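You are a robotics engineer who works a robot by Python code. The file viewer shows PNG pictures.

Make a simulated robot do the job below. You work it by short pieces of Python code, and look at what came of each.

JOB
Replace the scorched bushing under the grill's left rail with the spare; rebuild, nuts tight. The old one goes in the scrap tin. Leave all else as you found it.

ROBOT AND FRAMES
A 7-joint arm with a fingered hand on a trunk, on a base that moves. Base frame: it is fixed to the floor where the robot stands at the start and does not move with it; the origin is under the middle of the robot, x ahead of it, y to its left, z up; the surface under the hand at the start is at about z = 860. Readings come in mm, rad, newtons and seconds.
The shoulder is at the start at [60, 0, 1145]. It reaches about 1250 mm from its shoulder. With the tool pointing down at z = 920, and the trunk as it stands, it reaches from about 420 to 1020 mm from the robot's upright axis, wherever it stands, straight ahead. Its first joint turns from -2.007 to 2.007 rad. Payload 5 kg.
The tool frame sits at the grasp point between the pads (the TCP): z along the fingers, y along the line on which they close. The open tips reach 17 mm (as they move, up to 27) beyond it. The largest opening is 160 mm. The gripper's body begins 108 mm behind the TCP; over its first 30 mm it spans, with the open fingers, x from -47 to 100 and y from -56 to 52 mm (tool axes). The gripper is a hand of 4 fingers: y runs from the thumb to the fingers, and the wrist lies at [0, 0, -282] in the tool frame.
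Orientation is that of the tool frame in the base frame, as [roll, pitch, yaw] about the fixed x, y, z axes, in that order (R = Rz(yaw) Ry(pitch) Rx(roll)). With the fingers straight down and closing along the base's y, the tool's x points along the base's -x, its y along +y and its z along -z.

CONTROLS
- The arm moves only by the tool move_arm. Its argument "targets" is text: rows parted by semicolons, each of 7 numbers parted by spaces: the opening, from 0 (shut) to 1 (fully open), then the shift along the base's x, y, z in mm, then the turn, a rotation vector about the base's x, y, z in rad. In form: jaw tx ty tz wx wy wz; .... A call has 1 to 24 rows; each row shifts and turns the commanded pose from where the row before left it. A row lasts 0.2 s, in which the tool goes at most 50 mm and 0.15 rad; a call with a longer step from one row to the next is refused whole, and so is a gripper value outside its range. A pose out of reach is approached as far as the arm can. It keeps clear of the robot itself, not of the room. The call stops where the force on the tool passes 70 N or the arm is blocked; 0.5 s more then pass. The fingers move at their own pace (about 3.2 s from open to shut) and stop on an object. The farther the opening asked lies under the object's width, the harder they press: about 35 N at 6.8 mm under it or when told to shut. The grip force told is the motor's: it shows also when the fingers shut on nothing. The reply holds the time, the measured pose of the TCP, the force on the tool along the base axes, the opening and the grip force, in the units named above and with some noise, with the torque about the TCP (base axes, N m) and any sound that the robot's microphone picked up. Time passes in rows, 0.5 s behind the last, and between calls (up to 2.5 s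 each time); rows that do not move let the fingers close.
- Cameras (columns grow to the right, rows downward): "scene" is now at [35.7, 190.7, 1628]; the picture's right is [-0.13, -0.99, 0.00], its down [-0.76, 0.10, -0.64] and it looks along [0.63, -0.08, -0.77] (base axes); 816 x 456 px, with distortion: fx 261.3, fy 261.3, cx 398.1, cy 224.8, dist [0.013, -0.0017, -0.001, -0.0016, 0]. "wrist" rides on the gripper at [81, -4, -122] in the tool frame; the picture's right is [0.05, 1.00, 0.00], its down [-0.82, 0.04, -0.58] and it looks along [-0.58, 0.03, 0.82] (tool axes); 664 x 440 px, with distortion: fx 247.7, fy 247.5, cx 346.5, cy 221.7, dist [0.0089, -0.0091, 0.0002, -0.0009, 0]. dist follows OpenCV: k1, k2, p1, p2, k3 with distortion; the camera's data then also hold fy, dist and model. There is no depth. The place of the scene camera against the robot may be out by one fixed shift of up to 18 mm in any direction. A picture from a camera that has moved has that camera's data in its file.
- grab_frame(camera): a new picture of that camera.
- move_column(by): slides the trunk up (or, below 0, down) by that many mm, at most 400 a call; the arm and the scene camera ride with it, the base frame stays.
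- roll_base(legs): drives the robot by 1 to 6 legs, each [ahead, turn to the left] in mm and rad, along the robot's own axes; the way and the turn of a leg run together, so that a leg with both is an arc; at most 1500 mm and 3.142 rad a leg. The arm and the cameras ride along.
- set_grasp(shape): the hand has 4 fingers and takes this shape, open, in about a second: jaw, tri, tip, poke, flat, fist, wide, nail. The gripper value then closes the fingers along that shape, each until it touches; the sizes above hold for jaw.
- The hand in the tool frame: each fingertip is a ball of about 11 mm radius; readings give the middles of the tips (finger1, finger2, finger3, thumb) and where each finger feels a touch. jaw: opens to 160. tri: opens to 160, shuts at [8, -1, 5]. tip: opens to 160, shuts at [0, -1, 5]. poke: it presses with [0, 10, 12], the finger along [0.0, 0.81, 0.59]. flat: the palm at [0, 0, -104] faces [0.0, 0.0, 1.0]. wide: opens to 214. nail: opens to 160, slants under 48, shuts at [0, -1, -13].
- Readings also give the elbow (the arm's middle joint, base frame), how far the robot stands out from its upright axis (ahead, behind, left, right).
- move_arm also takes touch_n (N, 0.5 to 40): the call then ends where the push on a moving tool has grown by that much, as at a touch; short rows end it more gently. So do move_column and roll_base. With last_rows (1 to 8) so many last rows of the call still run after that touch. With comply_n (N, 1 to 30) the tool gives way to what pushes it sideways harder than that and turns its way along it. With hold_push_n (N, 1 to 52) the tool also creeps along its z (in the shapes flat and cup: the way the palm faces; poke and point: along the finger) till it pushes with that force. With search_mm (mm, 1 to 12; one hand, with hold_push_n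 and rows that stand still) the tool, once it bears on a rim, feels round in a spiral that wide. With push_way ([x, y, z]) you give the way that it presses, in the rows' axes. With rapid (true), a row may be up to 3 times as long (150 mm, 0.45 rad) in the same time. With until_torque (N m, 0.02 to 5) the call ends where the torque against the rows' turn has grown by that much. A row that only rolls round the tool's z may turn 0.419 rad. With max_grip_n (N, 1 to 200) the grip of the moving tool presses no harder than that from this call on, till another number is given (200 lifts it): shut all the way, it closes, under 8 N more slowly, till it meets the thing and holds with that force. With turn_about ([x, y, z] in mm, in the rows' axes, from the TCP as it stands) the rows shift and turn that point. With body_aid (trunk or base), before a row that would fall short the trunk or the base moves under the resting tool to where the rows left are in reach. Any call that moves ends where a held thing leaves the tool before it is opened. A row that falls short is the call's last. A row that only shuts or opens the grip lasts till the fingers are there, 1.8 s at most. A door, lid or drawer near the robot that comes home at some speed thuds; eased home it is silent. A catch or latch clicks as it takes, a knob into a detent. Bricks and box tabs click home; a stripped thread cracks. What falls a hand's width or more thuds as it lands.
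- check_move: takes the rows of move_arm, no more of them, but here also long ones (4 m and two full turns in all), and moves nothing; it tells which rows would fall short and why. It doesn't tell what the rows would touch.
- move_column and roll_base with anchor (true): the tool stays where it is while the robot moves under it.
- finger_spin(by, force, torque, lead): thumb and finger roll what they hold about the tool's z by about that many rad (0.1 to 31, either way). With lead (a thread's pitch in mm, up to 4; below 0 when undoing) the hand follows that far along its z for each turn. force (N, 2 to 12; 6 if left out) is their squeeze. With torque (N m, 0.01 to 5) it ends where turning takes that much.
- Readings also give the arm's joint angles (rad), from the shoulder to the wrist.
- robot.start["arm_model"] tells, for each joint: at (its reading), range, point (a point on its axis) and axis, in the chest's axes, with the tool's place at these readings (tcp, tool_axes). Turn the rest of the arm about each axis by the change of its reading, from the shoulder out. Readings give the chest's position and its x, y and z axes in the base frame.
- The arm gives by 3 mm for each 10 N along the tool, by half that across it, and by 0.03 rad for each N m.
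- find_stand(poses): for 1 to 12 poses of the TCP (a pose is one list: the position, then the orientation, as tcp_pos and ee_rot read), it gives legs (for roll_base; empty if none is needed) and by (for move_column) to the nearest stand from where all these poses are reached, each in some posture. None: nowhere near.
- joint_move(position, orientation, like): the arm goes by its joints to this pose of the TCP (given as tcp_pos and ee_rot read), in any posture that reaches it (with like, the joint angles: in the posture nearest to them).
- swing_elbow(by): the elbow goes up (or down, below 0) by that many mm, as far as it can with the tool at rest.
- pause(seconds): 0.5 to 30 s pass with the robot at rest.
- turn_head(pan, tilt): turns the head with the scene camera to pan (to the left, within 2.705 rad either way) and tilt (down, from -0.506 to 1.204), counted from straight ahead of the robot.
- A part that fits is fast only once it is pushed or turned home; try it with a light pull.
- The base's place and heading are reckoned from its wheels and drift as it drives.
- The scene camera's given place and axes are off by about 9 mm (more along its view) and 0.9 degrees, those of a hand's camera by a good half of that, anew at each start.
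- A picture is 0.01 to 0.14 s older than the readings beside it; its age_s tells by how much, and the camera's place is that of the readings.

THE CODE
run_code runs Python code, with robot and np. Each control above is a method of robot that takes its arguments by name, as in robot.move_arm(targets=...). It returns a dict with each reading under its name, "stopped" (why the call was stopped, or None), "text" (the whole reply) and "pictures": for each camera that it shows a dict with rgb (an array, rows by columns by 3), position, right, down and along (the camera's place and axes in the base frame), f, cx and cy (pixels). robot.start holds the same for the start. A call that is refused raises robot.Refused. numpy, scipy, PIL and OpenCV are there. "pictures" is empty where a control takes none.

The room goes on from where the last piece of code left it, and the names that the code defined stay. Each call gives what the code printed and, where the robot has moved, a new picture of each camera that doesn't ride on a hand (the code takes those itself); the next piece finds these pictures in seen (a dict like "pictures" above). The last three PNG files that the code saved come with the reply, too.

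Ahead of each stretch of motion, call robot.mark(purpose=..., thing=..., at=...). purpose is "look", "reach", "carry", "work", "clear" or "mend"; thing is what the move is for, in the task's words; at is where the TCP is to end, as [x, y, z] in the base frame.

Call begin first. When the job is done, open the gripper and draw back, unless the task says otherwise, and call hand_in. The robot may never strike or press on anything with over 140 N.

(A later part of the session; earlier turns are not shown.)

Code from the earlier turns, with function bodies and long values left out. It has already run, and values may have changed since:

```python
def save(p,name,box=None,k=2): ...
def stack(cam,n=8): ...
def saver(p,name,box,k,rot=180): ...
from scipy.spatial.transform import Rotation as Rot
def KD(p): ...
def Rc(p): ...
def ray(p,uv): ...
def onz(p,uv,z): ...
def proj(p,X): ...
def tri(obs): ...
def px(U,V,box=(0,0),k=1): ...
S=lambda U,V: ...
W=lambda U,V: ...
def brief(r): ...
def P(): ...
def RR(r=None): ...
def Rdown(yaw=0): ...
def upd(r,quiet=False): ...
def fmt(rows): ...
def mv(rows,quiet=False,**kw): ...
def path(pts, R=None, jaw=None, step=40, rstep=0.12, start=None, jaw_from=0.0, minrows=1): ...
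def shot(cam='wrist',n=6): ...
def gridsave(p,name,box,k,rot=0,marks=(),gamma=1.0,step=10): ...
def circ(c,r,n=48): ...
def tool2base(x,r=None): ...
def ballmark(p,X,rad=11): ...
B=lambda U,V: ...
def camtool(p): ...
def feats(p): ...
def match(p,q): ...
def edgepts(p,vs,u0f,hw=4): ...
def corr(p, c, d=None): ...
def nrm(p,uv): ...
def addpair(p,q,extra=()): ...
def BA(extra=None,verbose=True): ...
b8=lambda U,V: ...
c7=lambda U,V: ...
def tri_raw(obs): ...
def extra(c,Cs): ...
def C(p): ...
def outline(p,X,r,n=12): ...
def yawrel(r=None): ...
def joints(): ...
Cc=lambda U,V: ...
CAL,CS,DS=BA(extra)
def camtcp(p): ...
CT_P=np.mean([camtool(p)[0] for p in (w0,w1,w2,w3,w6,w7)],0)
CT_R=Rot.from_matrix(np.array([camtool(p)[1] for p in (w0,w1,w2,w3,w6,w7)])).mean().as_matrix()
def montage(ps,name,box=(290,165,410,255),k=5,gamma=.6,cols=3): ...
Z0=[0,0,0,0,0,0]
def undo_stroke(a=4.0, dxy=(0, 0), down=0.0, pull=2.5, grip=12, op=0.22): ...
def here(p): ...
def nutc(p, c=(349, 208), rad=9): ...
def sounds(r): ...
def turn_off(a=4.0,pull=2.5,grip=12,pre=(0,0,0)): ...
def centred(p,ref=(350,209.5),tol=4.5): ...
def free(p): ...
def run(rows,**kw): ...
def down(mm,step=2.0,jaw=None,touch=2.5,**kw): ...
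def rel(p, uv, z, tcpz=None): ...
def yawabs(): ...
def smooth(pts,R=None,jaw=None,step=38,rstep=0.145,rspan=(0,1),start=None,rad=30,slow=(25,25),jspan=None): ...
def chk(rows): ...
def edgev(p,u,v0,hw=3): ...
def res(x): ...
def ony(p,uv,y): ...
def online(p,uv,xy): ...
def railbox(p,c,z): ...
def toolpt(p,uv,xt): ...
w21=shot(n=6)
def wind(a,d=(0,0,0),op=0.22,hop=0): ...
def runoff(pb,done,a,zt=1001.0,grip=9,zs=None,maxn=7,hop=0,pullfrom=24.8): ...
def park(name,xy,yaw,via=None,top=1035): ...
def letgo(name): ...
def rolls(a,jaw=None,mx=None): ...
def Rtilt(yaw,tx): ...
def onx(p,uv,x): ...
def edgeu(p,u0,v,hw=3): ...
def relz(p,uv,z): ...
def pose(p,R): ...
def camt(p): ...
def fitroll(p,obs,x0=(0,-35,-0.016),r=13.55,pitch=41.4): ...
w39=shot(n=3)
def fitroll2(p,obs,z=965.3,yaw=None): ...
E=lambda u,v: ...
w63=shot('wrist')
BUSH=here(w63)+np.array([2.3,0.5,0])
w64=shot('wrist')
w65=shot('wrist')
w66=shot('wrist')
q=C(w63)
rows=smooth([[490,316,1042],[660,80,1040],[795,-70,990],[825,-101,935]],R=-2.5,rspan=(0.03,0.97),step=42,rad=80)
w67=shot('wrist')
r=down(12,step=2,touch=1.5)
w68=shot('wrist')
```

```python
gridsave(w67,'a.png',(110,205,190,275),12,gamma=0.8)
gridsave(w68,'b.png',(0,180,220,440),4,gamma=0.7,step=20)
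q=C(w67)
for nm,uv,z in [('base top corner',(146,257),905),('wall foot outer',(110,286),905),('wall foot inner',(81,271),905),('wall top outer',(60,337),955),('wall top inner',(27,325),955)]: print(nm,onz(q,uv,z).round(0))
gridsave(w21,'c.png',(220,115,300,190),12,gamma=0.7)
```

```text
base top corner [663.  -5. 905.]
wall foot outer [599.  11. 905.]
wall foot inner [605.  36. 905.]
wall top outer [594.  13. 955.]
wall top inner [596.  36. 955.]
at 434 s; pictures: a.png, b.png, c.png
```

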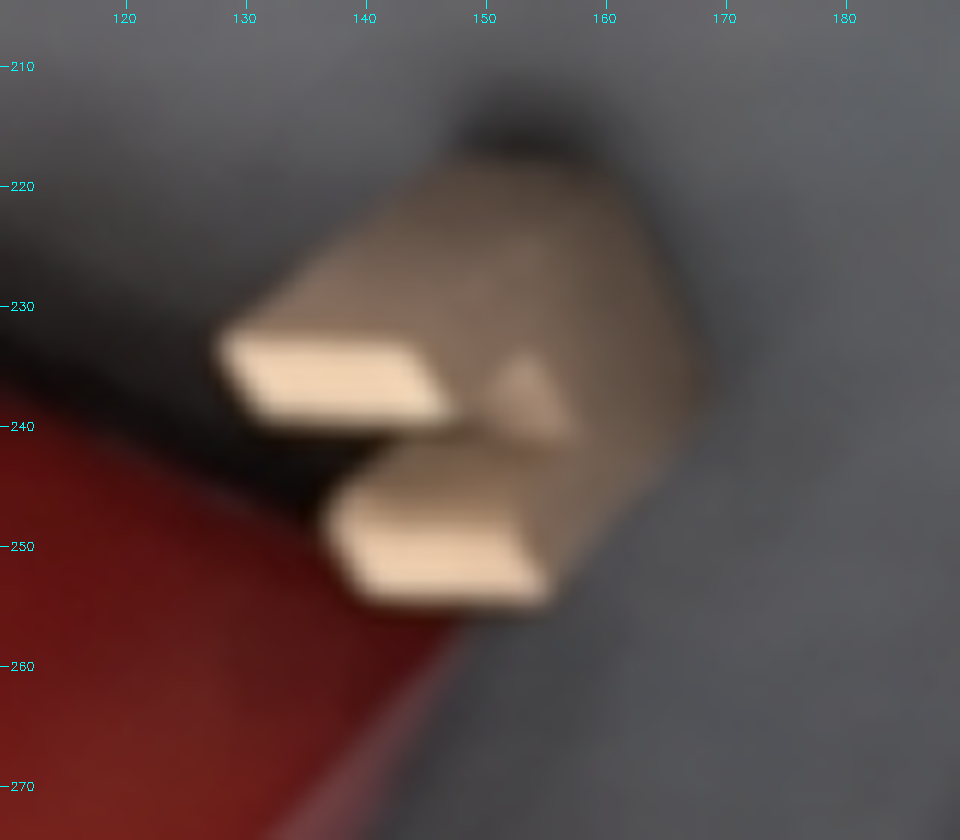

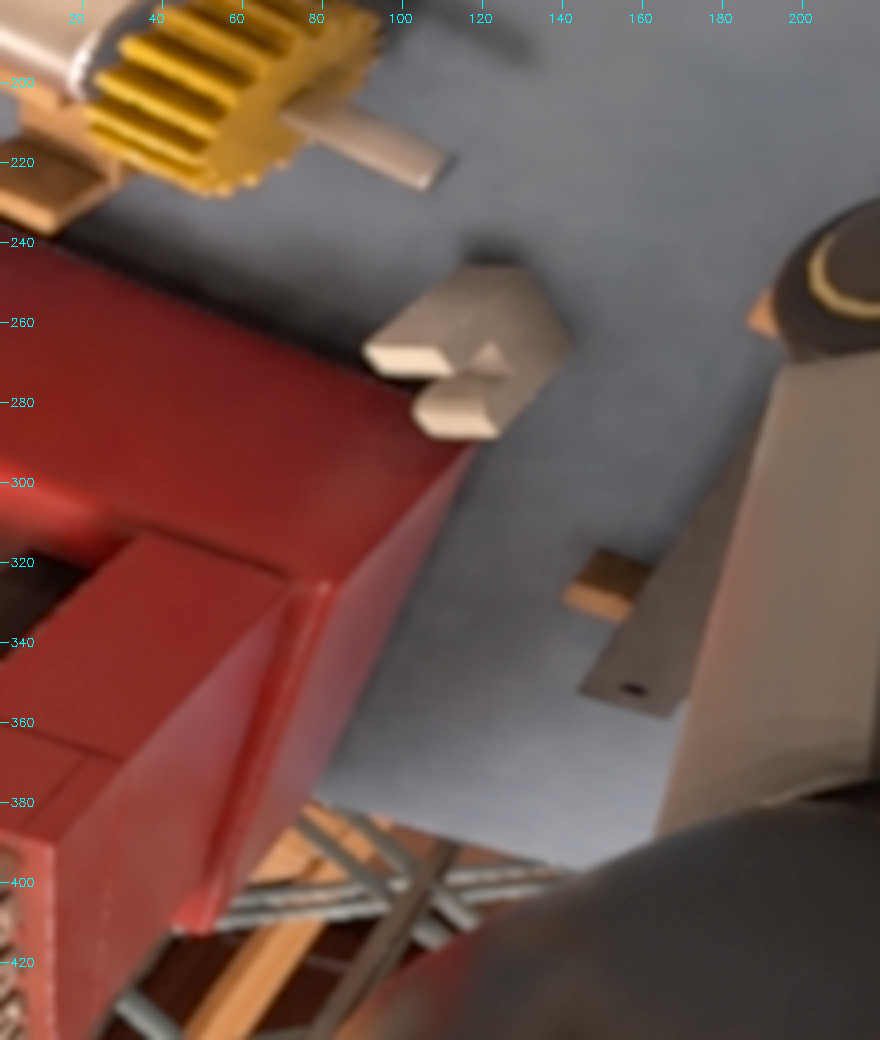

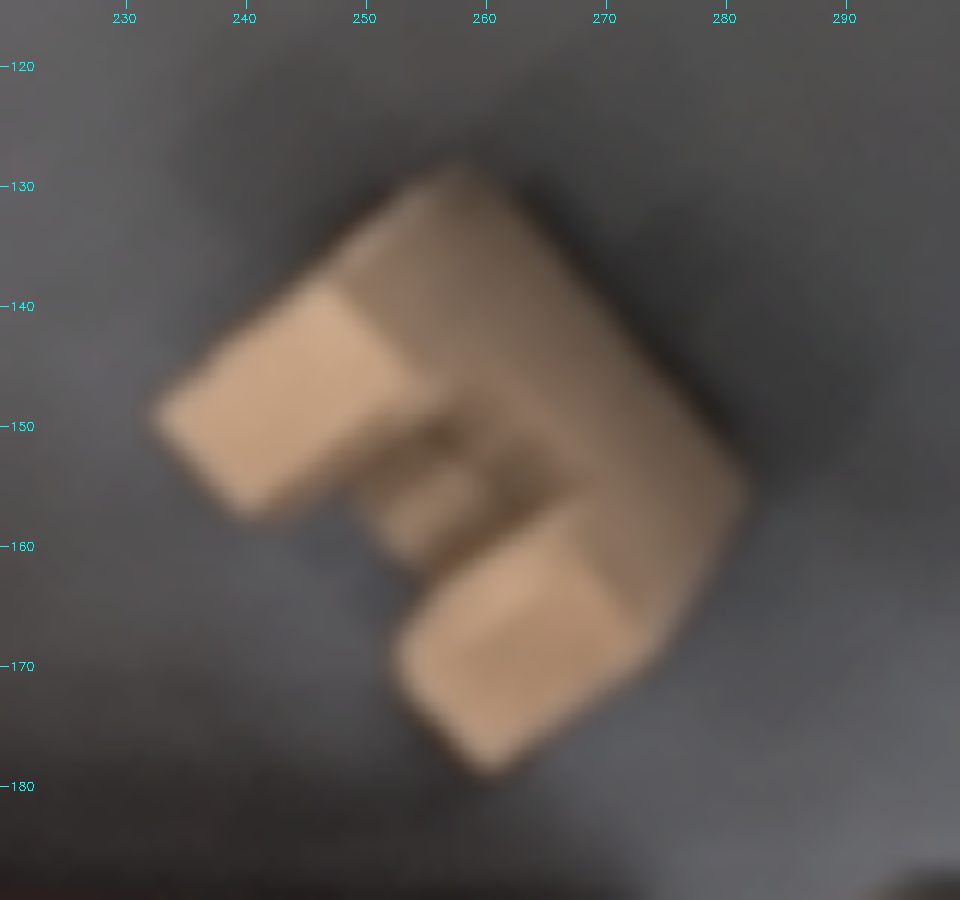

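```python
# spare top outer corners
A21=[(232.2,149.2),(246.3,138.2),(274.3,169),(260.2,179.5)]
A67=[(127.7,232.6),(143.8,233.3),(155.5,254.4),(140,254.5)]
for z in (882,884,886):
    for nm,p,A in (('w21',w21,A21),('w67',w67,A67)):
        c=np.array([onz(C(p),uv,z) for uv in A]); ax=(c[0]+c[1]-c[2]-c[3])/2
        print(z,nm,c.mean(0).round(1),'len',np.linalg.norm(ax).round(1),'ang',np.arctan2(ax[1],ax[0]).round(3),'thick',np.linalg.norm(c[0]-c[1]).round(1),np.linalg.norm(c[2]-c[3]).round(1))
q=C(w68)
g=onz(q,(119,290),860); print('base foot corner',g.round(0))
for z in (895,900,905): print(z,'deck corner',onz(q,(81,326),z).round(0),'wall foot',onz(q,(72,324),z).round(0),onz(q,(36,313),z).round(0))
for z in (950,955): print('wall top outer',onz(q,(12,391),z).round(0))
print(onz(C(w67),(146,257),860).round(0))
# thumb outline in the tool frame from w64 (opening .16)
for nm,uv,xt in [('knuckle1 lowest',(277,197),10),('knuckle2',(172,247),14),('knuckle2 low',(200,231),14),('prox outer',(160,380),14)]: print(nm,toolpt(w64,uv,xt))
gridsave(w64,'a.png',(140,170,400,400),4,gamma=0.6,step=20)
```

```text
882 w21 [644.8   8.2 882. ] len 26.6 ang 0.641 thick 13.7 14.4
882 w67 [645.3   8.1 882. ] len 27.0 ang 0.639 thick 14.6 15.5
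884 w21 [645.6   7.4 884. ] len 26.2 ang 0.641 thick 13.5 14.3
884 w67 [648.    7.6 884. ] len 26.7 ang 0.639 thick 14.5 15.3
886 w21 [646.4   6.6 886. ] len 25.9 ang 0.641 thick 13.3 14.1
886 w67 [650.7   7.  886. ] len 26.4 ang 0.639 thick 14.3 15.2
base foot corner [593.   1. 860.]
895 deck corner [579.   7. 895.] wall foot [577.  13. 895.] [575.  41. 895.]
900 deck corner [592.   4. 900.] wall foot [590.  11. 900.] [587.  37. 900.]
905 deck corner [604.   2. 905.] wall foot [602.   9. 905.] [600.  34. 905.]
wall top outer [577.  13. 950.]
wall top outer [599.   8. 955.]
[598.   6. 860.]
knuckle1 lowest [ 10. -43.  -1.]
knuckle2 [ 14. -73. -52.]
knuckle2 low [ 14. -67. -41.]
prox outer [  14.  -48. -100.]
at 434 s; pictures: a.png
```

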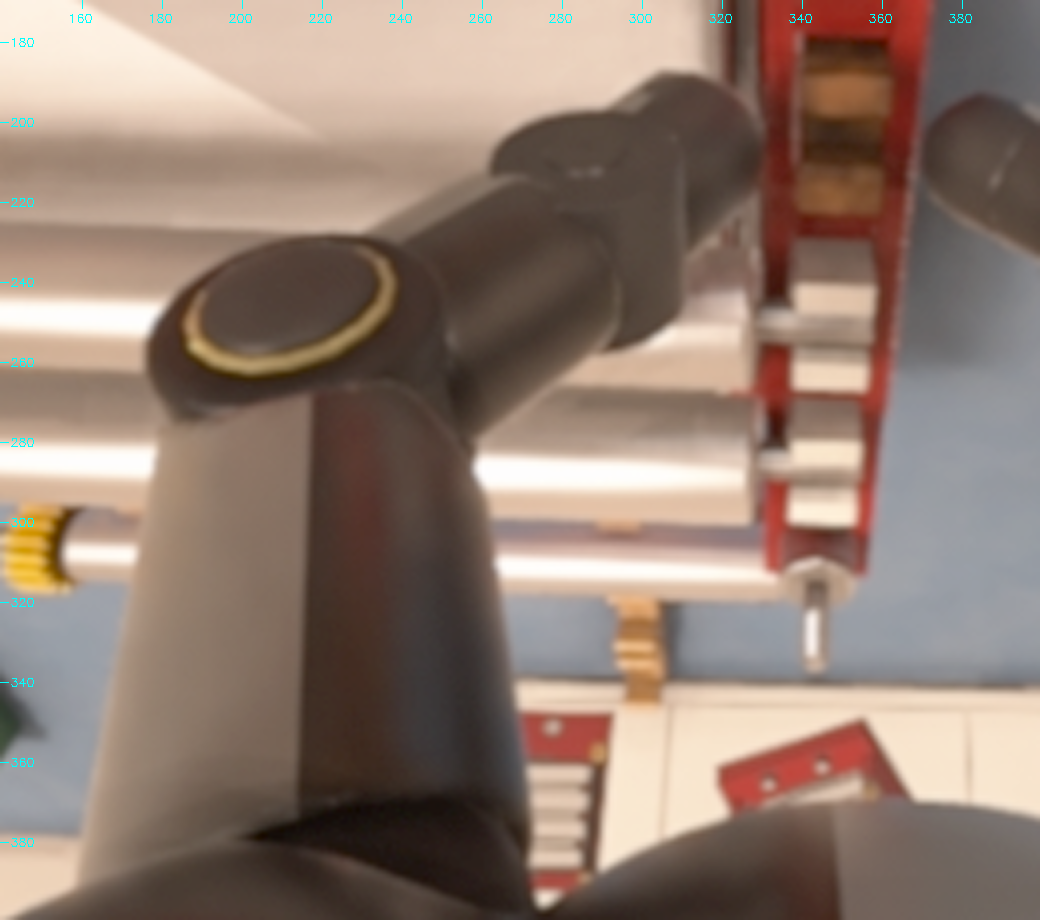

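```python
print('foot corner w21',onz(C(w21),(274,192.5),860).round(1),onz(C(w21),(20,178),860).round(1),'w39',onz(C(w39),(189,20),860).round(1),onz(C(w39),(237,210),860).round(1))
print('front end - stud',rel(w63,(356,36.8),955).round(1),rel(w63,(356,65),969).round(1))
for nm,uv,xt in [('d1',(286,207),14),('d1 edge',(262,210),14),('d1 far',(295,245),-14),('d2',(212,246),16),('d2 edge',(176,258),16),('d2 edge2',(250,250),16)]: print(nm,toolpt(w64,uv,xt))
def thumbpts(op=25.6):
    dy=(op-25.6)/2; pts=[]
    for (cy,cz,r,hw) in [(-35-dy*.9,-15,12.5,14),(-57-dy*.55,-52,15.5,16),(-46-dy*.7,-33,11,11),(-50,-72,15,15),(-43,-92,15,15),(-36,-110,15,15)]:
        for a in np.linspace(0,2*np.pi,24,endpoint=False):
            for x in (-hw,0,hw): pts.append([x,cy+r*np.cos(a),cz+r*np.sin(a)])
    return np.array(pts)
def boxd(X,lo,hi):
    d=np.maximum(np.array(lo)-X,X-np.array(hi)); return np.where((d<0).all(1),d.max(1),np.linalg.norm(np.maximum(d,0),axis=1))
def Rlean(yaw,pitch,roll=0): return Rdown(yaw)*Rot.from_euler('y',-pitch)*Rot.from_euler('x',roll)   # wrist leans toward tool +x
SP=np.array([645.3,8,882.5])
XB=610
for yaw,pitch in [(-2.5,0),(-2.5,.2),(-2.5,.35),(-2.6,.2),(-2.6,.3),(-2.7,0),(-2.7,.15),(-2.8,0)]:
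    R=Rlean(yaw,pitch); T=SP+[0,0,-3]-R.apply([0,-.7,5])
    X=T+R.apply(thumbpts(23))
    out=[boxd(X,(380,3,860),(XB,345,905)).min(),boxd(X,(380,7,900),(XB,35,955)).min(),boxd(X,(586,12,955),(604,30,990)).min(),boxd(X,(400,35,905),(598,54,950)).min()]
    idl=[]
    for y,z in ((124,-14),(116,-7),(95,5)):
        I=T+R.apply([[30,y,z],[-30,y,z]]); idl.append(min(boxd(I,(518,-73,869),(742,-49,877)).min(),boxd(I,(518,-136,869),(742,-112,877)).min(),boxd(I,(689,-144,860),(699,-27,869)).min(),I[:,2].min()-860)-10.5)
    print(yaw,pitch,'T',T.round(1),'deck,wall,stud,worm',np.round(out,1),'idle',np.round(idl,1))
```

```text
foot corner w21 [607.    4.1 860. ] [608.3 220.7 860. ] w39 [610.4 262.7 860. ] [609.3 127.6 860. ]
front end - stud [-88.6   0.8 -57.1] [-75.1   1.1 -43.1]
d1 [ 14. -34. -18.]
d1 edge [ 14. -45. -22.]
d1 far [-14. -32. -16.]
d2 [ 16. -56. -52.]
d2 edge [ 16. -66. -60.]
d2 edge2 [ 16. -41. -54.]
-2.5 0 T [645.7   7.4 884.5] deck,wall,stud,worm [-3.2 -2.8  4.9 -3.4] idle [11.1  4.  -8. ]
-2.5 0.2 T [646.5   8.  884.4] deck,wall,stud,worm [-0.1  3.3 18.8  3.8] idle [  5.3  -2.2 -12.6]
-2.5 0.35 T [647.1   8.5 884.2] deck,wall,stud,worm [ 2.2  4.8 28.6 10.4] idle [  1.1  -7.  -10.7]
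-2.6 0.2 T [646.5   7.9 884.4] deck,wall,stud,worm [ 3.1  7.2 23.   9.8] idle [  7.   -1.8 -14. ]
-2.6 0.3 T [646.9   8.2 884.3] deck,wall,stud,worm [ 4.7  8.2 29.4 14.4] idle [  3.8  -4.9 -12.1]
-2.7 0 T [645.6   7.4 884.5] deck,wall,stud,worm [ 3.1  4.4 13.   7.3] idle [11.   4.1 -8. ]
-2.7 0.15 T [646.3   7.7 884.4] deck,wall,stud,worm [ 5.7 10.8 24.  13.7] idle [ 14.    4.3 -12.5]
-2.8 0 T [645.5   7.3 884.5] deck,wall,stud,worm [ 6.8  8.7 16.5 13.2] idle [11.  4. -8.]
at 434 s; pictures: none, as the robot has not moved
```

```python
RS=Rlean(-2.62,0.15); TS=SP+[0,0,0.3]-RS.apply([0,-.7,5]); print(TS.round(1))
for off in [(0,0,0),(0,0,10),(2,0,20),(6,1,32),(10,2,45),(20,0,60)]:
    X=TS+off+RS.apply(thumbpts(23)); print(off,np.round([boxd(X,(380,3,860),(XB,345,905)).min(),boxd(X,(380,7,900),(XB,35,955)).min(),boxd(X,(586,12,955),(604,30,990)).min(),boxd(X,(400,35,905),(598,54,950)).min()],1))
robot.mark(purpose='clear',thing='scorched bushing (left in the scrap tin)',at=[822,-98,930])
r=mv([[0.15,*Z0],[0.15,0,0,5,0,0,0],[0.15,0,0,12,0,0,0]],quiet=True); print(sounds(r),r['finger_gap'],r['contact_force'])
w69=shot('wrist',3)
robot.mark(purpose='reach',thing='spare bushing',at=list((TS+[8,2,36]).round(1)))
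rows=smooth([P()+[-5,3,30],[720,-15,950],TS+[14,2,52],TS+[8,2,36]],R=RS,jaw=0.145,step=35,rspan=(0.1,0.85))
if chk(rows): r=mv(rows,touch_n=None) if False else mv(rows)
w70=shot('wrist'); print(here(w70),yawabs()); gridsave(w70,'w70.png',(0,0,664,440),2,step=50,gamma=.8); gridsave(w70,'w70z.png',(290,130,410,250),8,gamma=0.7); gridsave(w69,'w69.png',(230,80,500,280),3,gamma=0.7,step=20)
```

```text
[646.3   7.8 887.7]
(0, 0, 0) [ 2.9  6.3 19.7  8.8]
(0, 0, 10) [ 3.9  5.  17.9  8.8]
(2, 0, 20) [11.3  6.7 18.2 10.6]
(6, 1, 32) [23.2 10.7 21.8 17.8]
(10, 2, 45) [36.5 14.8 24.3 24.9]
(20, 0, 60) [54.4 24.  30.9 36.2]
[] 24.2 [-0.4, -0.2, 0.9]
9 rows: every row is in reach
stopped=None | time=437.9 | tcp_pos=[653.7, 8.2, 923.4] | ee_rot=[-3.14, 0.152, 0.52] | contact_force=[0.0, 0.5, 0.2] | moment=[-0.02, -0.01, 0.0] | finger_gap=24.2 | finger_force=0.1
    fingertips: [[29.8, 124.4, -14.7], [-0.6, 22.8, 6.5], [-30.3, 123.7, -13.0], [-0.7, -25.3, 3.9]] ; joints allow a turn about the tool's z of: [2.618, -4.887]
[652.3    9.05 924.35] -2.621592653589793
at 438 s; pictures: scene, w70.png, w70z.png, w69.png
```

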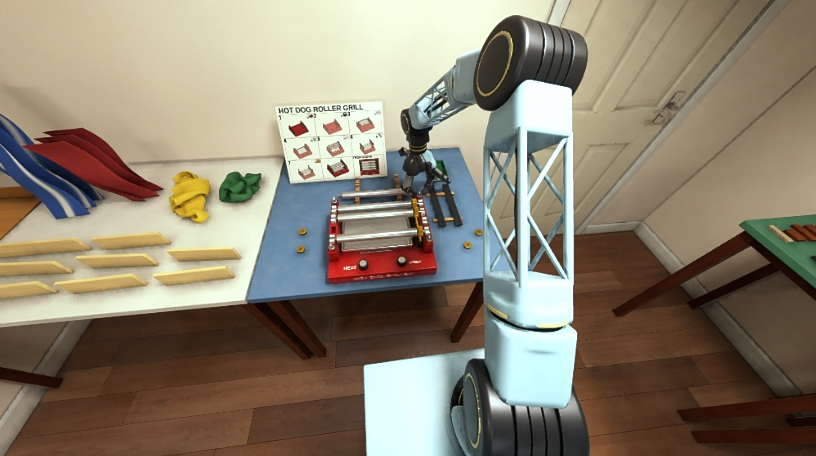

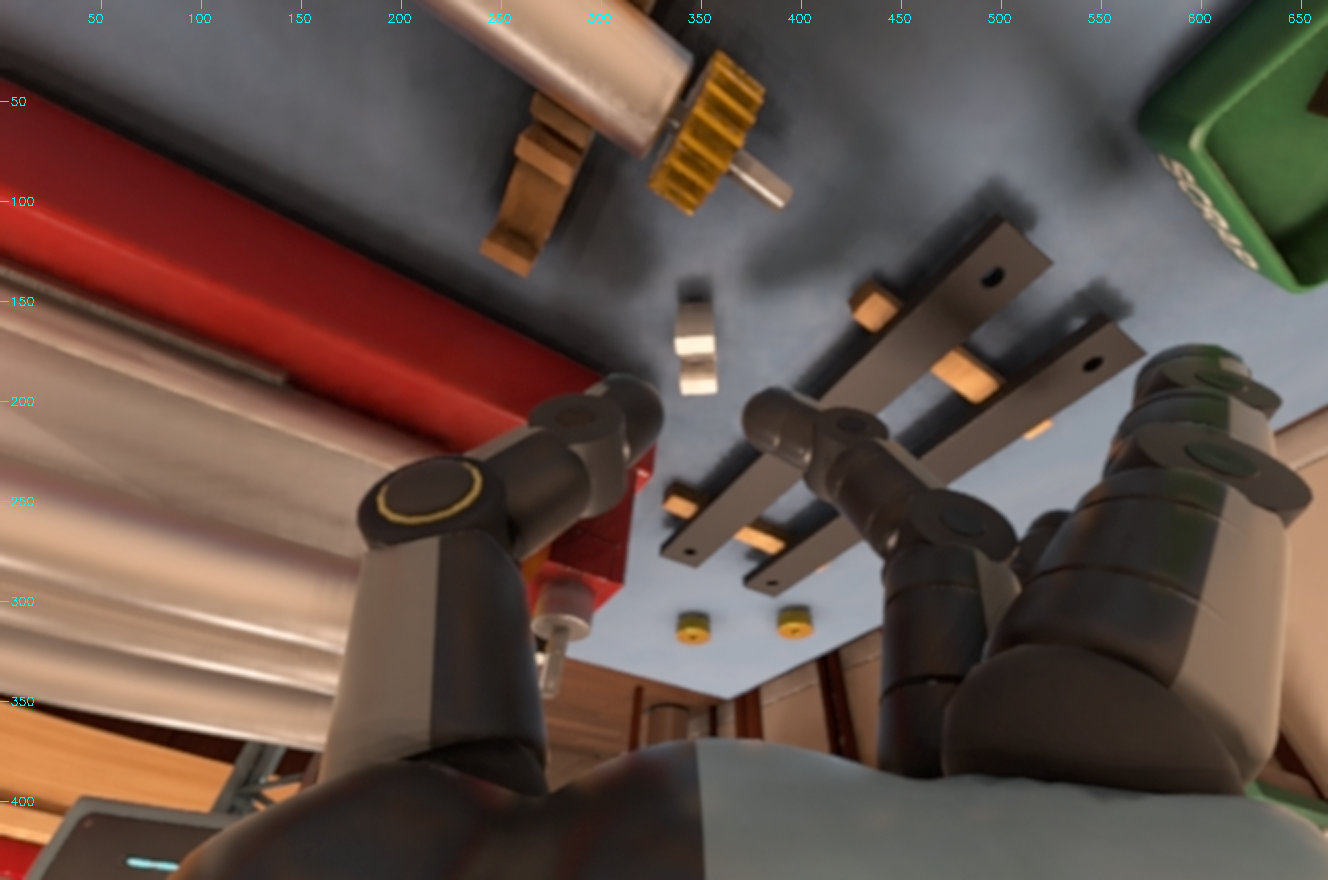

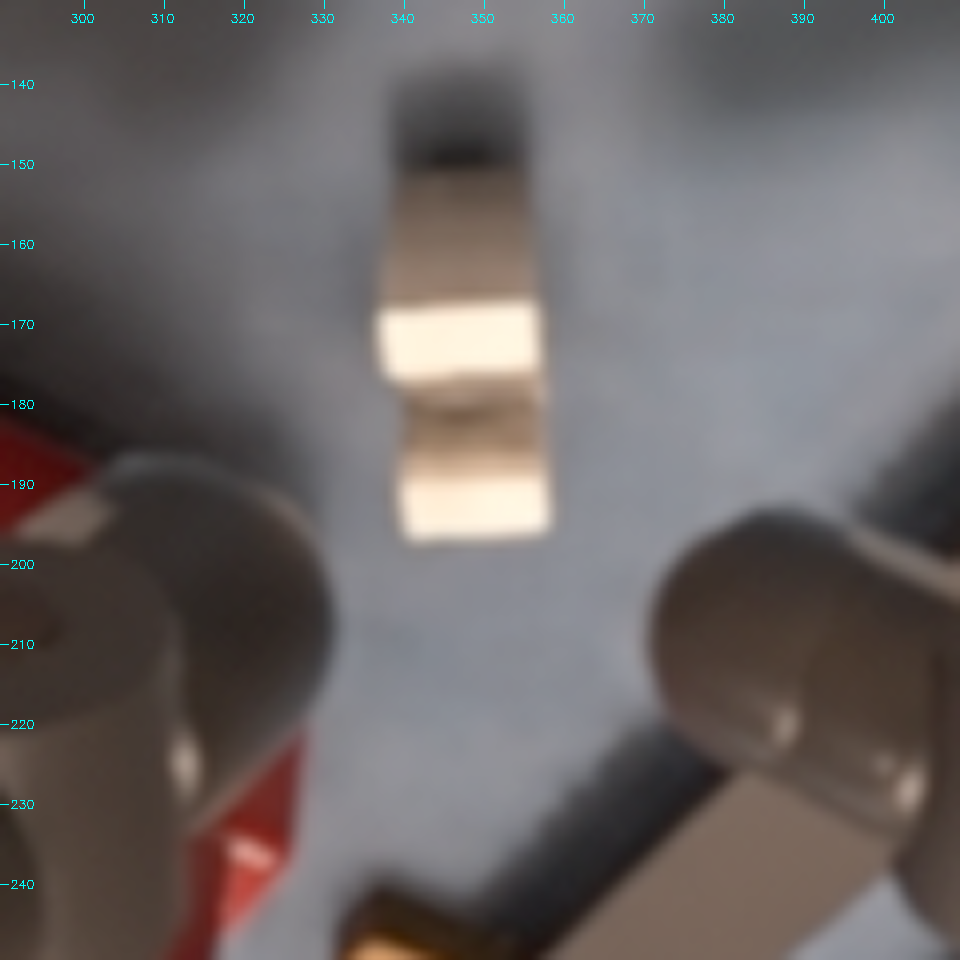

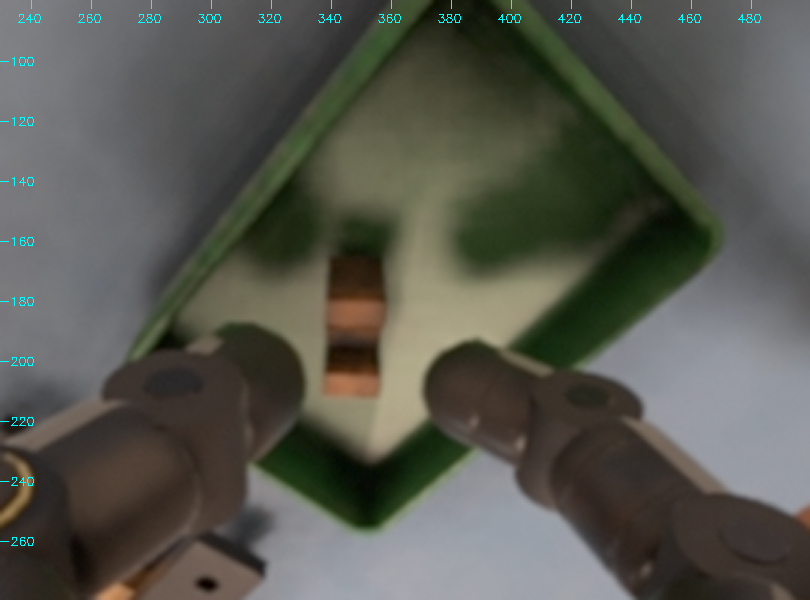

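```python
A=[(336.6,168.4),(356.8,167.2),(358.3,196.2),(340.3,197.3)]
for z in (880,882,884):
    c=np.array([rel(w70,uv,z) for uv in A]); ax=(c[0]+c[1]-c[2]-c[3])/2
    print(z,c.mean(0).round(1),'abs',(here(w70)+c.mean(0)).round(1),'len',np.linalg.norm(ax).round(1),'ang',np.arctan2(ax[1],ax[0]).round(3),'thick',np.linalg.norm(c[0]-c[1]).round(1),'front mid',((c[0]+c[1])/2).round(1))
print('base front',rel(w70,(347,150.8),860).round(1))
print('grill foot',(here(w70)+rel(w70,(300,185.5),860)).round(1),(here(w70)+rel(w70,(100,87),860)).round(1),'wall top corner',(here(w70)+rel(w70,(312,291),955)).round(1))
```

```text
880 [ -8.1  -3.6 -44.3] abs [644.2   5.5 880. ] len 27.0 ang 0.647 thick 14.8 front mid [  2.6   4.6 -44.3]
882 [ -6.9  -2.8 -42.3] abs [645.4   6.2 882. ] len 26.7 ang 0.647 thick 14.6 front mid [  3.7   5.2 -42.3]
884 [ -5.7  -2.1 -40.3] abs [646.6   7.  884. ] len 26.3 ang 0.647 thick 14.5 front mid [  4.8   5.8 -40.3]
base front [  5.    6.1 -64.3]
grill foot [606.7  31.8 860. ] [606.9 177.7 860. ] wall top corner [606.2   7.4 955. ]
at 438 s; pictures: none, as the robot has not moved
```

```python
robot.mark(purpose='reach',thing='spare bushing',at=[647,6.5,888.3])
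rows=[[0.145,-1.5,-1,-8,0,0,0.02],[0.145,-2,-1,-9,0,0,0.025],[0.145,-1.7,-.6,-8,0,0,0.015],[0.145,0,0,-6,0,0,0],[0.145,0,0,-5,0,0,0]]
r=mv(rows,touch_n=2.5)
w71=shot('wrist'); print(here(w71),yawabs()); gridsave(w71,'w71z.png',(290,150,410,270),8,gamma=0.7); gridsave(w71,'w71.png',(0,0,664,440),2,step=50,gamma=.7)
```

```text
stopped=None | time=439.7 | tcp_pos=[648.9, 8.2, 889.1] | ee_rot=[-3.139, 0.155, 0.576] | contact_force=[-0.5, -0.9, 0.1] | moment=[-0.01, 0.03, -0.02] | finger_gap=24.2 | finger_force=0.0
    fingertips: [[29.8, 124.4, -14.7], [-0.6, 22.8, 6.5], [-30.3, 123.7, -13.0], [-0.7, -25.3, 3.9]] ; joints allow a turn about the tool's z of: [2.618, -4.712]
[648.75   8.85 888.85] -2.565592653589793
at 440 s; pictures: scene, w71z.png, w71.png
```

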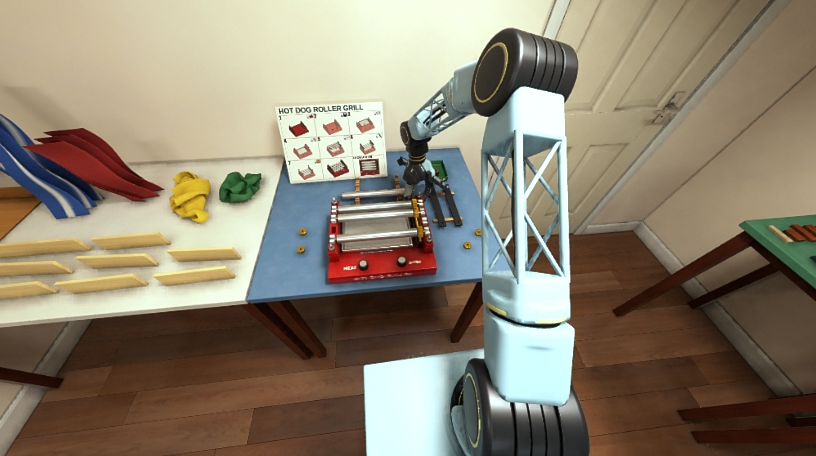

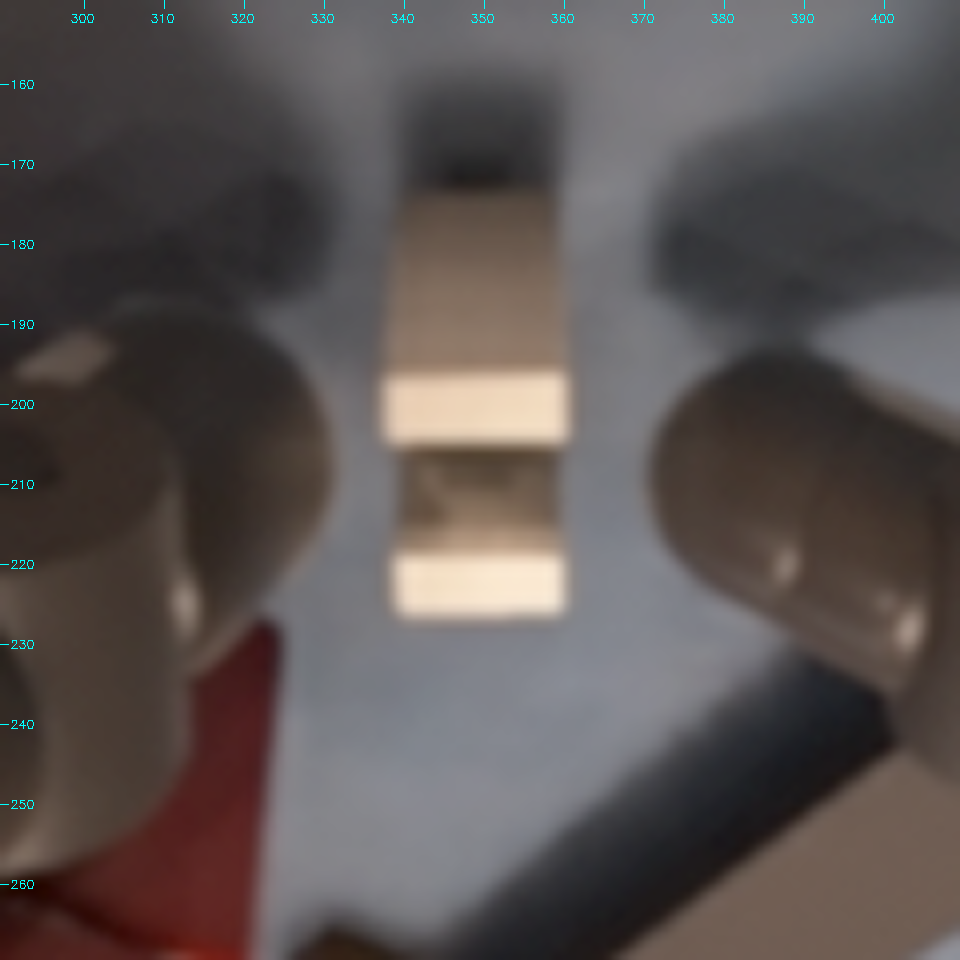

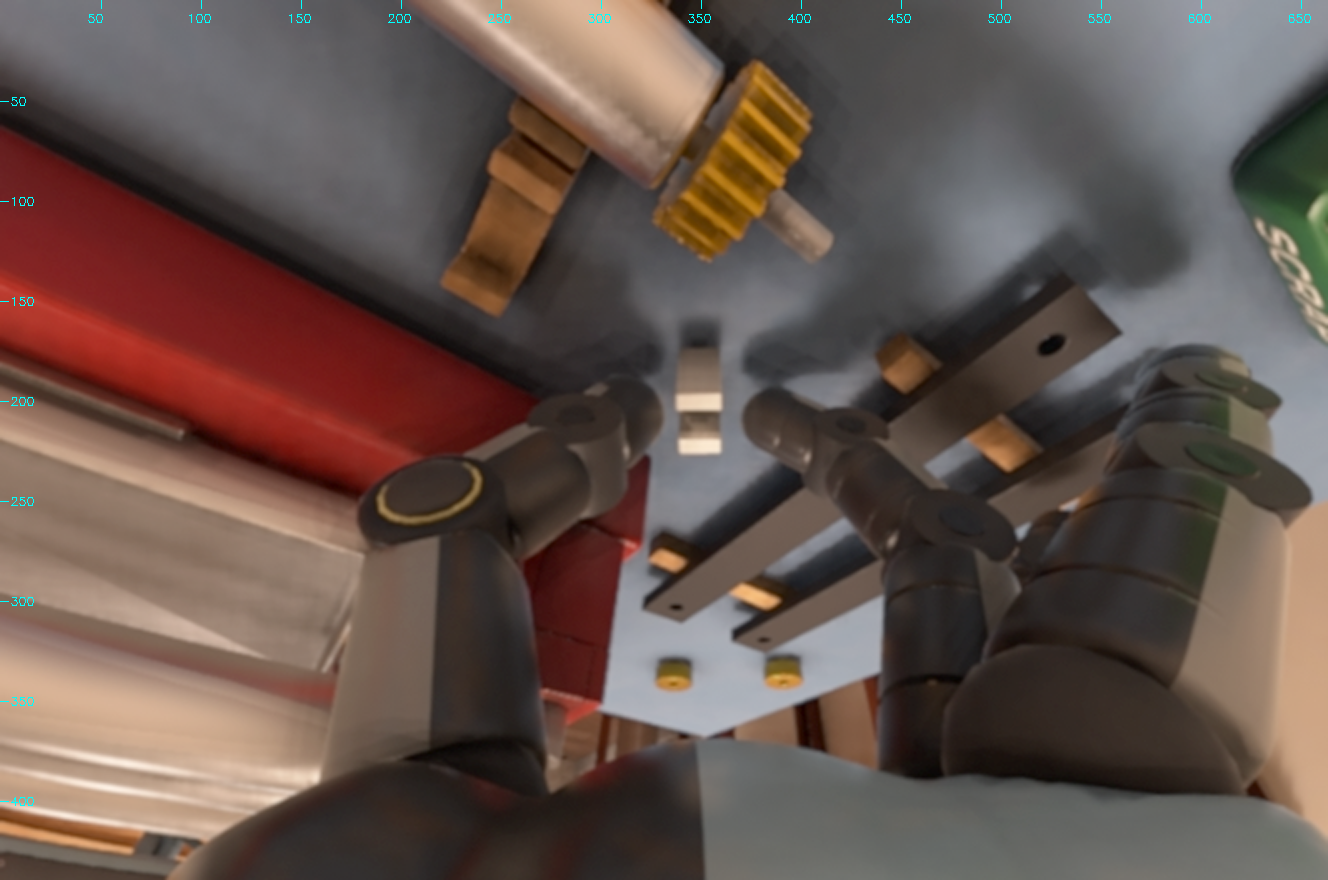

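```python
A=[(337.4,196.2),(360.7,196.0),(360.1,226.4),(339,226.5)]
R=RR()
for z in (882,884,886):
    c=np.array([rel(w71,uv,z) for uv in A]); ax=(c[0]+c[1]-c[2]-c[3])/2
    print(z,c.mean(0).round(1),'tool',R.inv().apply(c.mean(0)).round(1),'len',np.linalg.norm(ax).round(1),'ang',np.arctan2(ax[1],ax[0]).round(3),'thick',np.linalg.norm(c[0]-c[1]).round(1),'front mid',((c[0]+c[1])/2).round(1))
print('base front',rel(w71,(349.3,173),860).round(1))
for z in (967,969):
    c=np.array([rel(w65,uv,z) for uv in [(341.3,190.5),(363.8,191.5),(339.5,225.3),(360.8,226)]]); print('old in grip, tool',Rdown(-.022).inv().apply(c.mean(0)).round(1))
```

```text
882 [-4.3 -2.9 -6.9] tool [-4.1  0.1  7.6] len 26.6 ang 0.641 thick 14.3 front mid [ 6.3  5.  -6.9]
884 [-2.9 -1.9 -4.9] tool [-2.6  0.   5.3] len 26.1 ang 0.641 thick 14.1 front mid [ 7.6  5.9 -4.9]
886 [-1.4 -0.8 -2.9] tool [-1.2 -0.   3.1] len 25.7 ang 0.641 thick 13.8 front mid [ 8.9  6.8 -2.9]
base front [  8.1   6.4 -28.9]
old in grip, tool [-2.6  1.4  8.9]
old in grip, tool [-1.3  1.3  6.9]
at 440 s; pictures: none, as the robot has not moved
```

```python
robot.mark(purpose='carry',thing='spare bushing',at=[655,10,930])
rows=[[0.145,-1.6,-1.0,0,0,0,0],[0,*Z0],[0,0,0,4,0,0,0],[0,1.5,0.3,10,0,0,0],[0,3,0.5,13,0,0,0],[0,3.5,0.5,13,0,0,0]]
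r=mv(rows,max_grip_n=14); print(sounds(r))
w72=shot('wrist'); print(here(w72),yawabs()); gridsave(w72,'w72z.png',(290,150,410,270),8,gamma=0.7)
```

```text
stopped=None | time=442.1 | tcp_pos=[655.1, 7.5, 926.3] | ee_rot=[-3.139, 0.153, 0.576] | contact_force=[0.2, 0.0, -0.5] | moment=[0.01, 0.01, -0.01] | finger_gap=8.5 | finger_force=6.5
    fingertips: [[30.7, 98.5, 3.8], [0.0, 15.0, 5.8], [-30.1, 106.2, -0.1], [-0.1, -15.9, 4.3]] ; touch: [-, [-2.5, 7.4, 7.4], -, [-1.7, -6.1, 5.4]] ; joints allow a turn about the tool's z of: [2.618, -4.712]
[]
[655.1   8.1 927.3] -2.5655926535897935
at 442 s; pictures: scene, w72z.png
```

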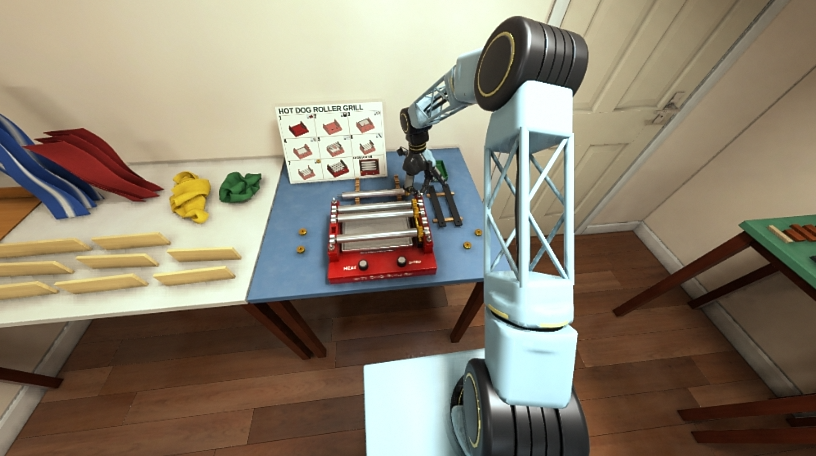

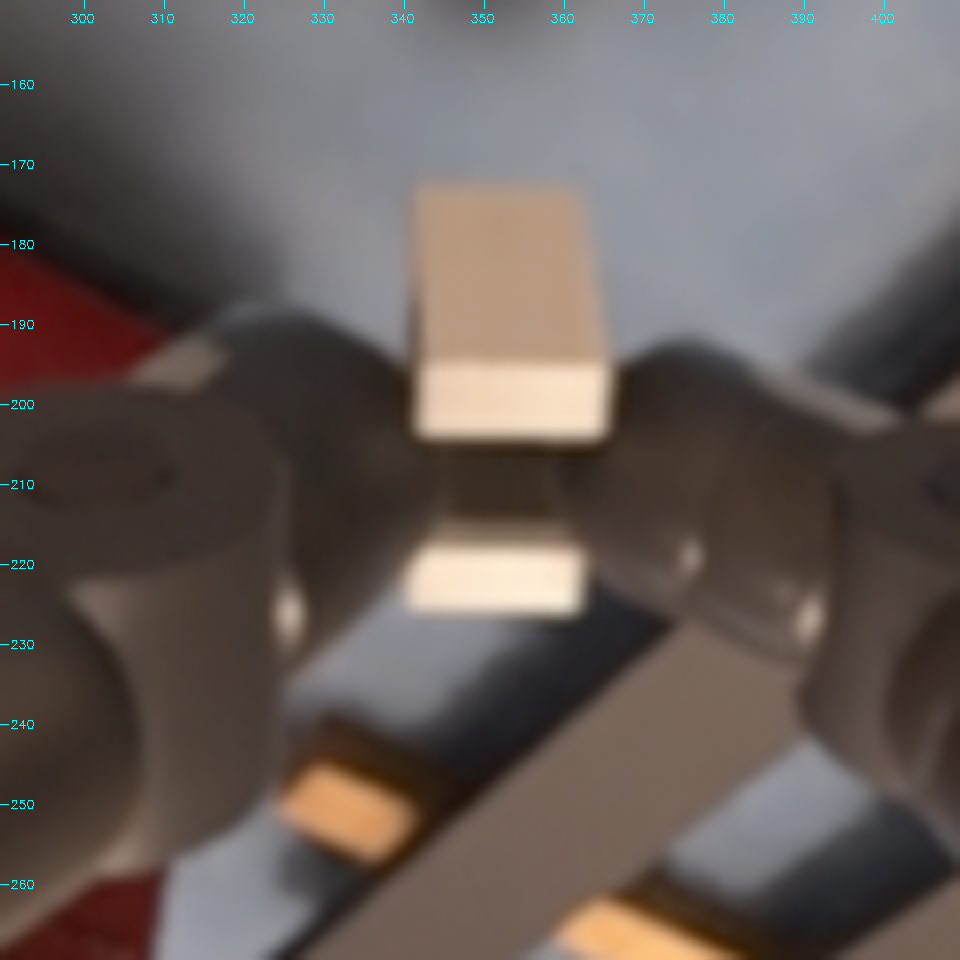

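```python
from scipy.optimize import least_squares
def toolcam(p):
    q=dict(corr(p,CAL)); M=Rc(p).T@CT_R.T; t=np.array(p['position'])-M@CT_P
    for k in ('right','down','along'): q[k]=M.T@np.array(q[k])
    q['position']=M.T@(np.array(q['position'])-t); return q
def bpts(L=26.1,T=14.1,H=24):   # bushing frame = tool-like axes, origin top centre, z down
    return np.array([[L/2,-T/2,0],[L/2,T/2,0],[-L/2,T/2,0],[-L/2,-T/2,0],[L/2,-T/2,H],[L/2,T/2,H]])
def fitb(p,uv,z0=5.0,sz=1.0):
    q=toolcam(p); uv=np.array(uv,float)
    def f(x): return np.r_[(proj(q,Rot.from_rotvec(x[3:]).apply(bpts())+x[:3])-uv).ravel()/0.3,(x[2]-z0)/sz]
    s=least_squares(f,[0,0,5,0,.15,0]); cov=np.linalg.inv(s.jac.T@s.jac)
    print('pos',s.x[:3].round(1),'rot',s.x[3:].round(3),'sd',np.sqrt(np.diag(cov)).round(3),'res',(s.fun[:-1]*.3).round(1)); return s.x
x71=fitb(w71,[(337.4,196.2),(360.7,196.0),(360.1,226.4),(339,226.5),(339.6,173),(359.2,173)])
print('upright would be',(RR().inv()*Rdown(0.641-np.pi)).as_rotvec().round(3))
x72=fitb(w72,[(341.4,194.6),(365.7,194.7),(362.2,226.3),(340.2,225.8),(341.4,172.7),(362.1,173.0)])
gridsave(w66,'a.png',(325,160,380,235),12,gamma=0.6)
gridsave(w72,'b.png',(325,160,380,235),12,gamma=0.8)
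```

```text
pos [-2.   0.   4.5] rot [-0.007  0.169 -0.067] sd [0.349 0.096 0.586 0.008 0.008 0.007] res [-0.1 -0.1  0.1  0.  -0.1 -0.2  0.1 -0.3 -0.8  0.3  0.8  0.2]
upright would be [-0.008  0.153 -0.065]
pos [-0.8  1.9  3.8] rot [ 0.042  0.133 -0.011] sd [0.345 0.097 0.582 0.008 0.008 0.007] res [ 0.3 -0.1 -0.4  0.1 -0.4 -0.2  0.5  0.1 -0.2 -0.   0.2  0.1]
at 442 s; pictures: a.png, b.png
```

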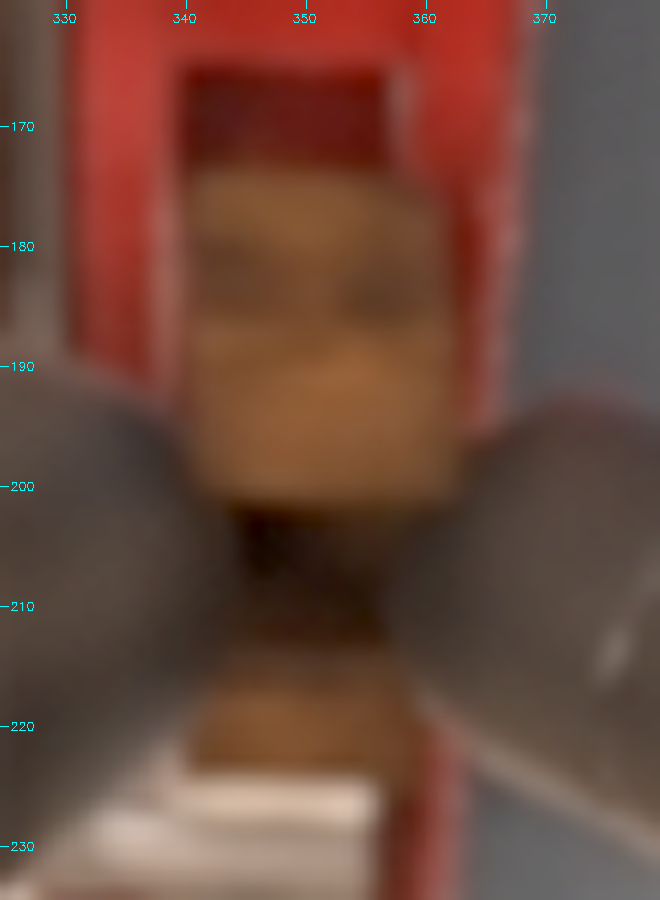

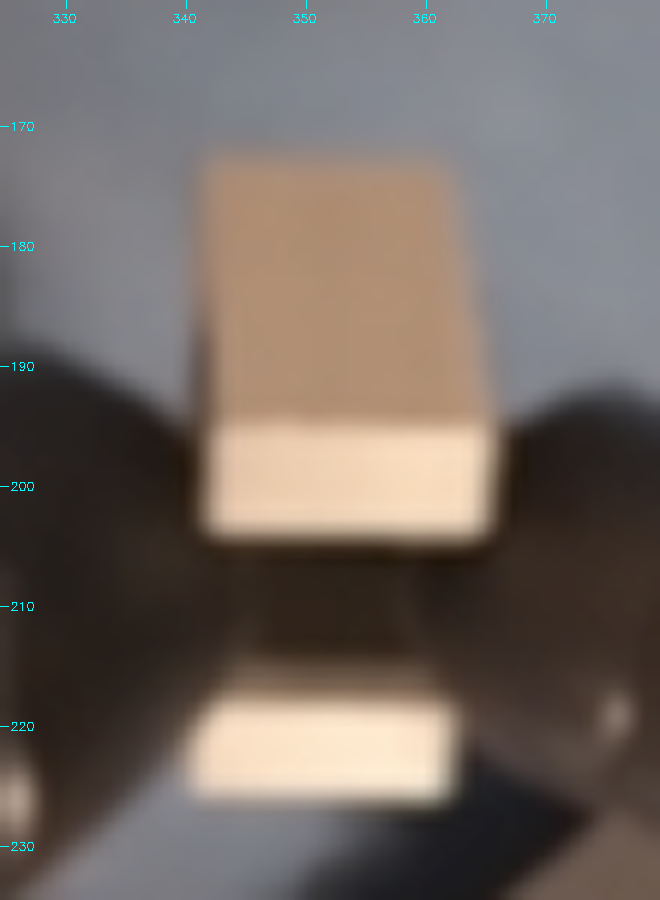

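```python
BIAS=np.array([0.001,-0.016,0.002])
def aim(x,top):
    R=Rdown(-0.019)*Rot.from_rotvec(x[3:]+BIAS).inv(); return R,np.array(top)-R.apply(x[:3]+[0,0,0.6])
RB,TB=aim(x72,BUSH); print(TB.round(1),RB.as_euler('xyz').round(3),(RB*RR().inv()).as_rotvec().round(2))
robot.mark(purpose='carry',thing='spare bushing (into the empty left pocket)',at=list(TB.round(1)))
rows=smooth([[668,12,1040],[560,200,1050],[TB[0],TB[1]-8,1040],TB+[0,0,24]],R=RB,rspan=(0.15,0.88),step=40,rad=45,slow=(25,35))
if chk(rows): r=run(rows); print(sounds(r))
w73=shot('wrist'); print(here(w73),yawabs()); gridsave(w73,'w73z.png',(310,140,400,250),9,gamma=0.8)
```

```text
[479.8 322.1 973.2] [3.098 0.117 3.112] [ 0.06 -0.05  2.54]
23 rows: every row is in reach
stopped=None | time=447.2 | tcp_pos=[478.5, 320.8, 996.1] | ee_rot=[3.099, 0.108, 3.116] | contact_force=[-0.9, -0.5, -0.5] | moment=[-0.01, 0.01, 0.0] | finger_gap=8.1 | finger_force=14.2
    fingertips: [[30.7, 98.5, 3.8], [-0.3, 14.1, 6.8], [-30.1, 106.2, -0.1], [-0.4, -14.5, 3.7]] ; touch: [-, [-2.4, 7.6, 6.1], -, [-2.0, -6.0, 4.2]] ; joints allow a turn about the tool's z of: [4.887, -2.967]
[]
[478.1  320.95 996.95] -0.02559265358979313
at 447 s; pictures: scene, w73z.png
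```

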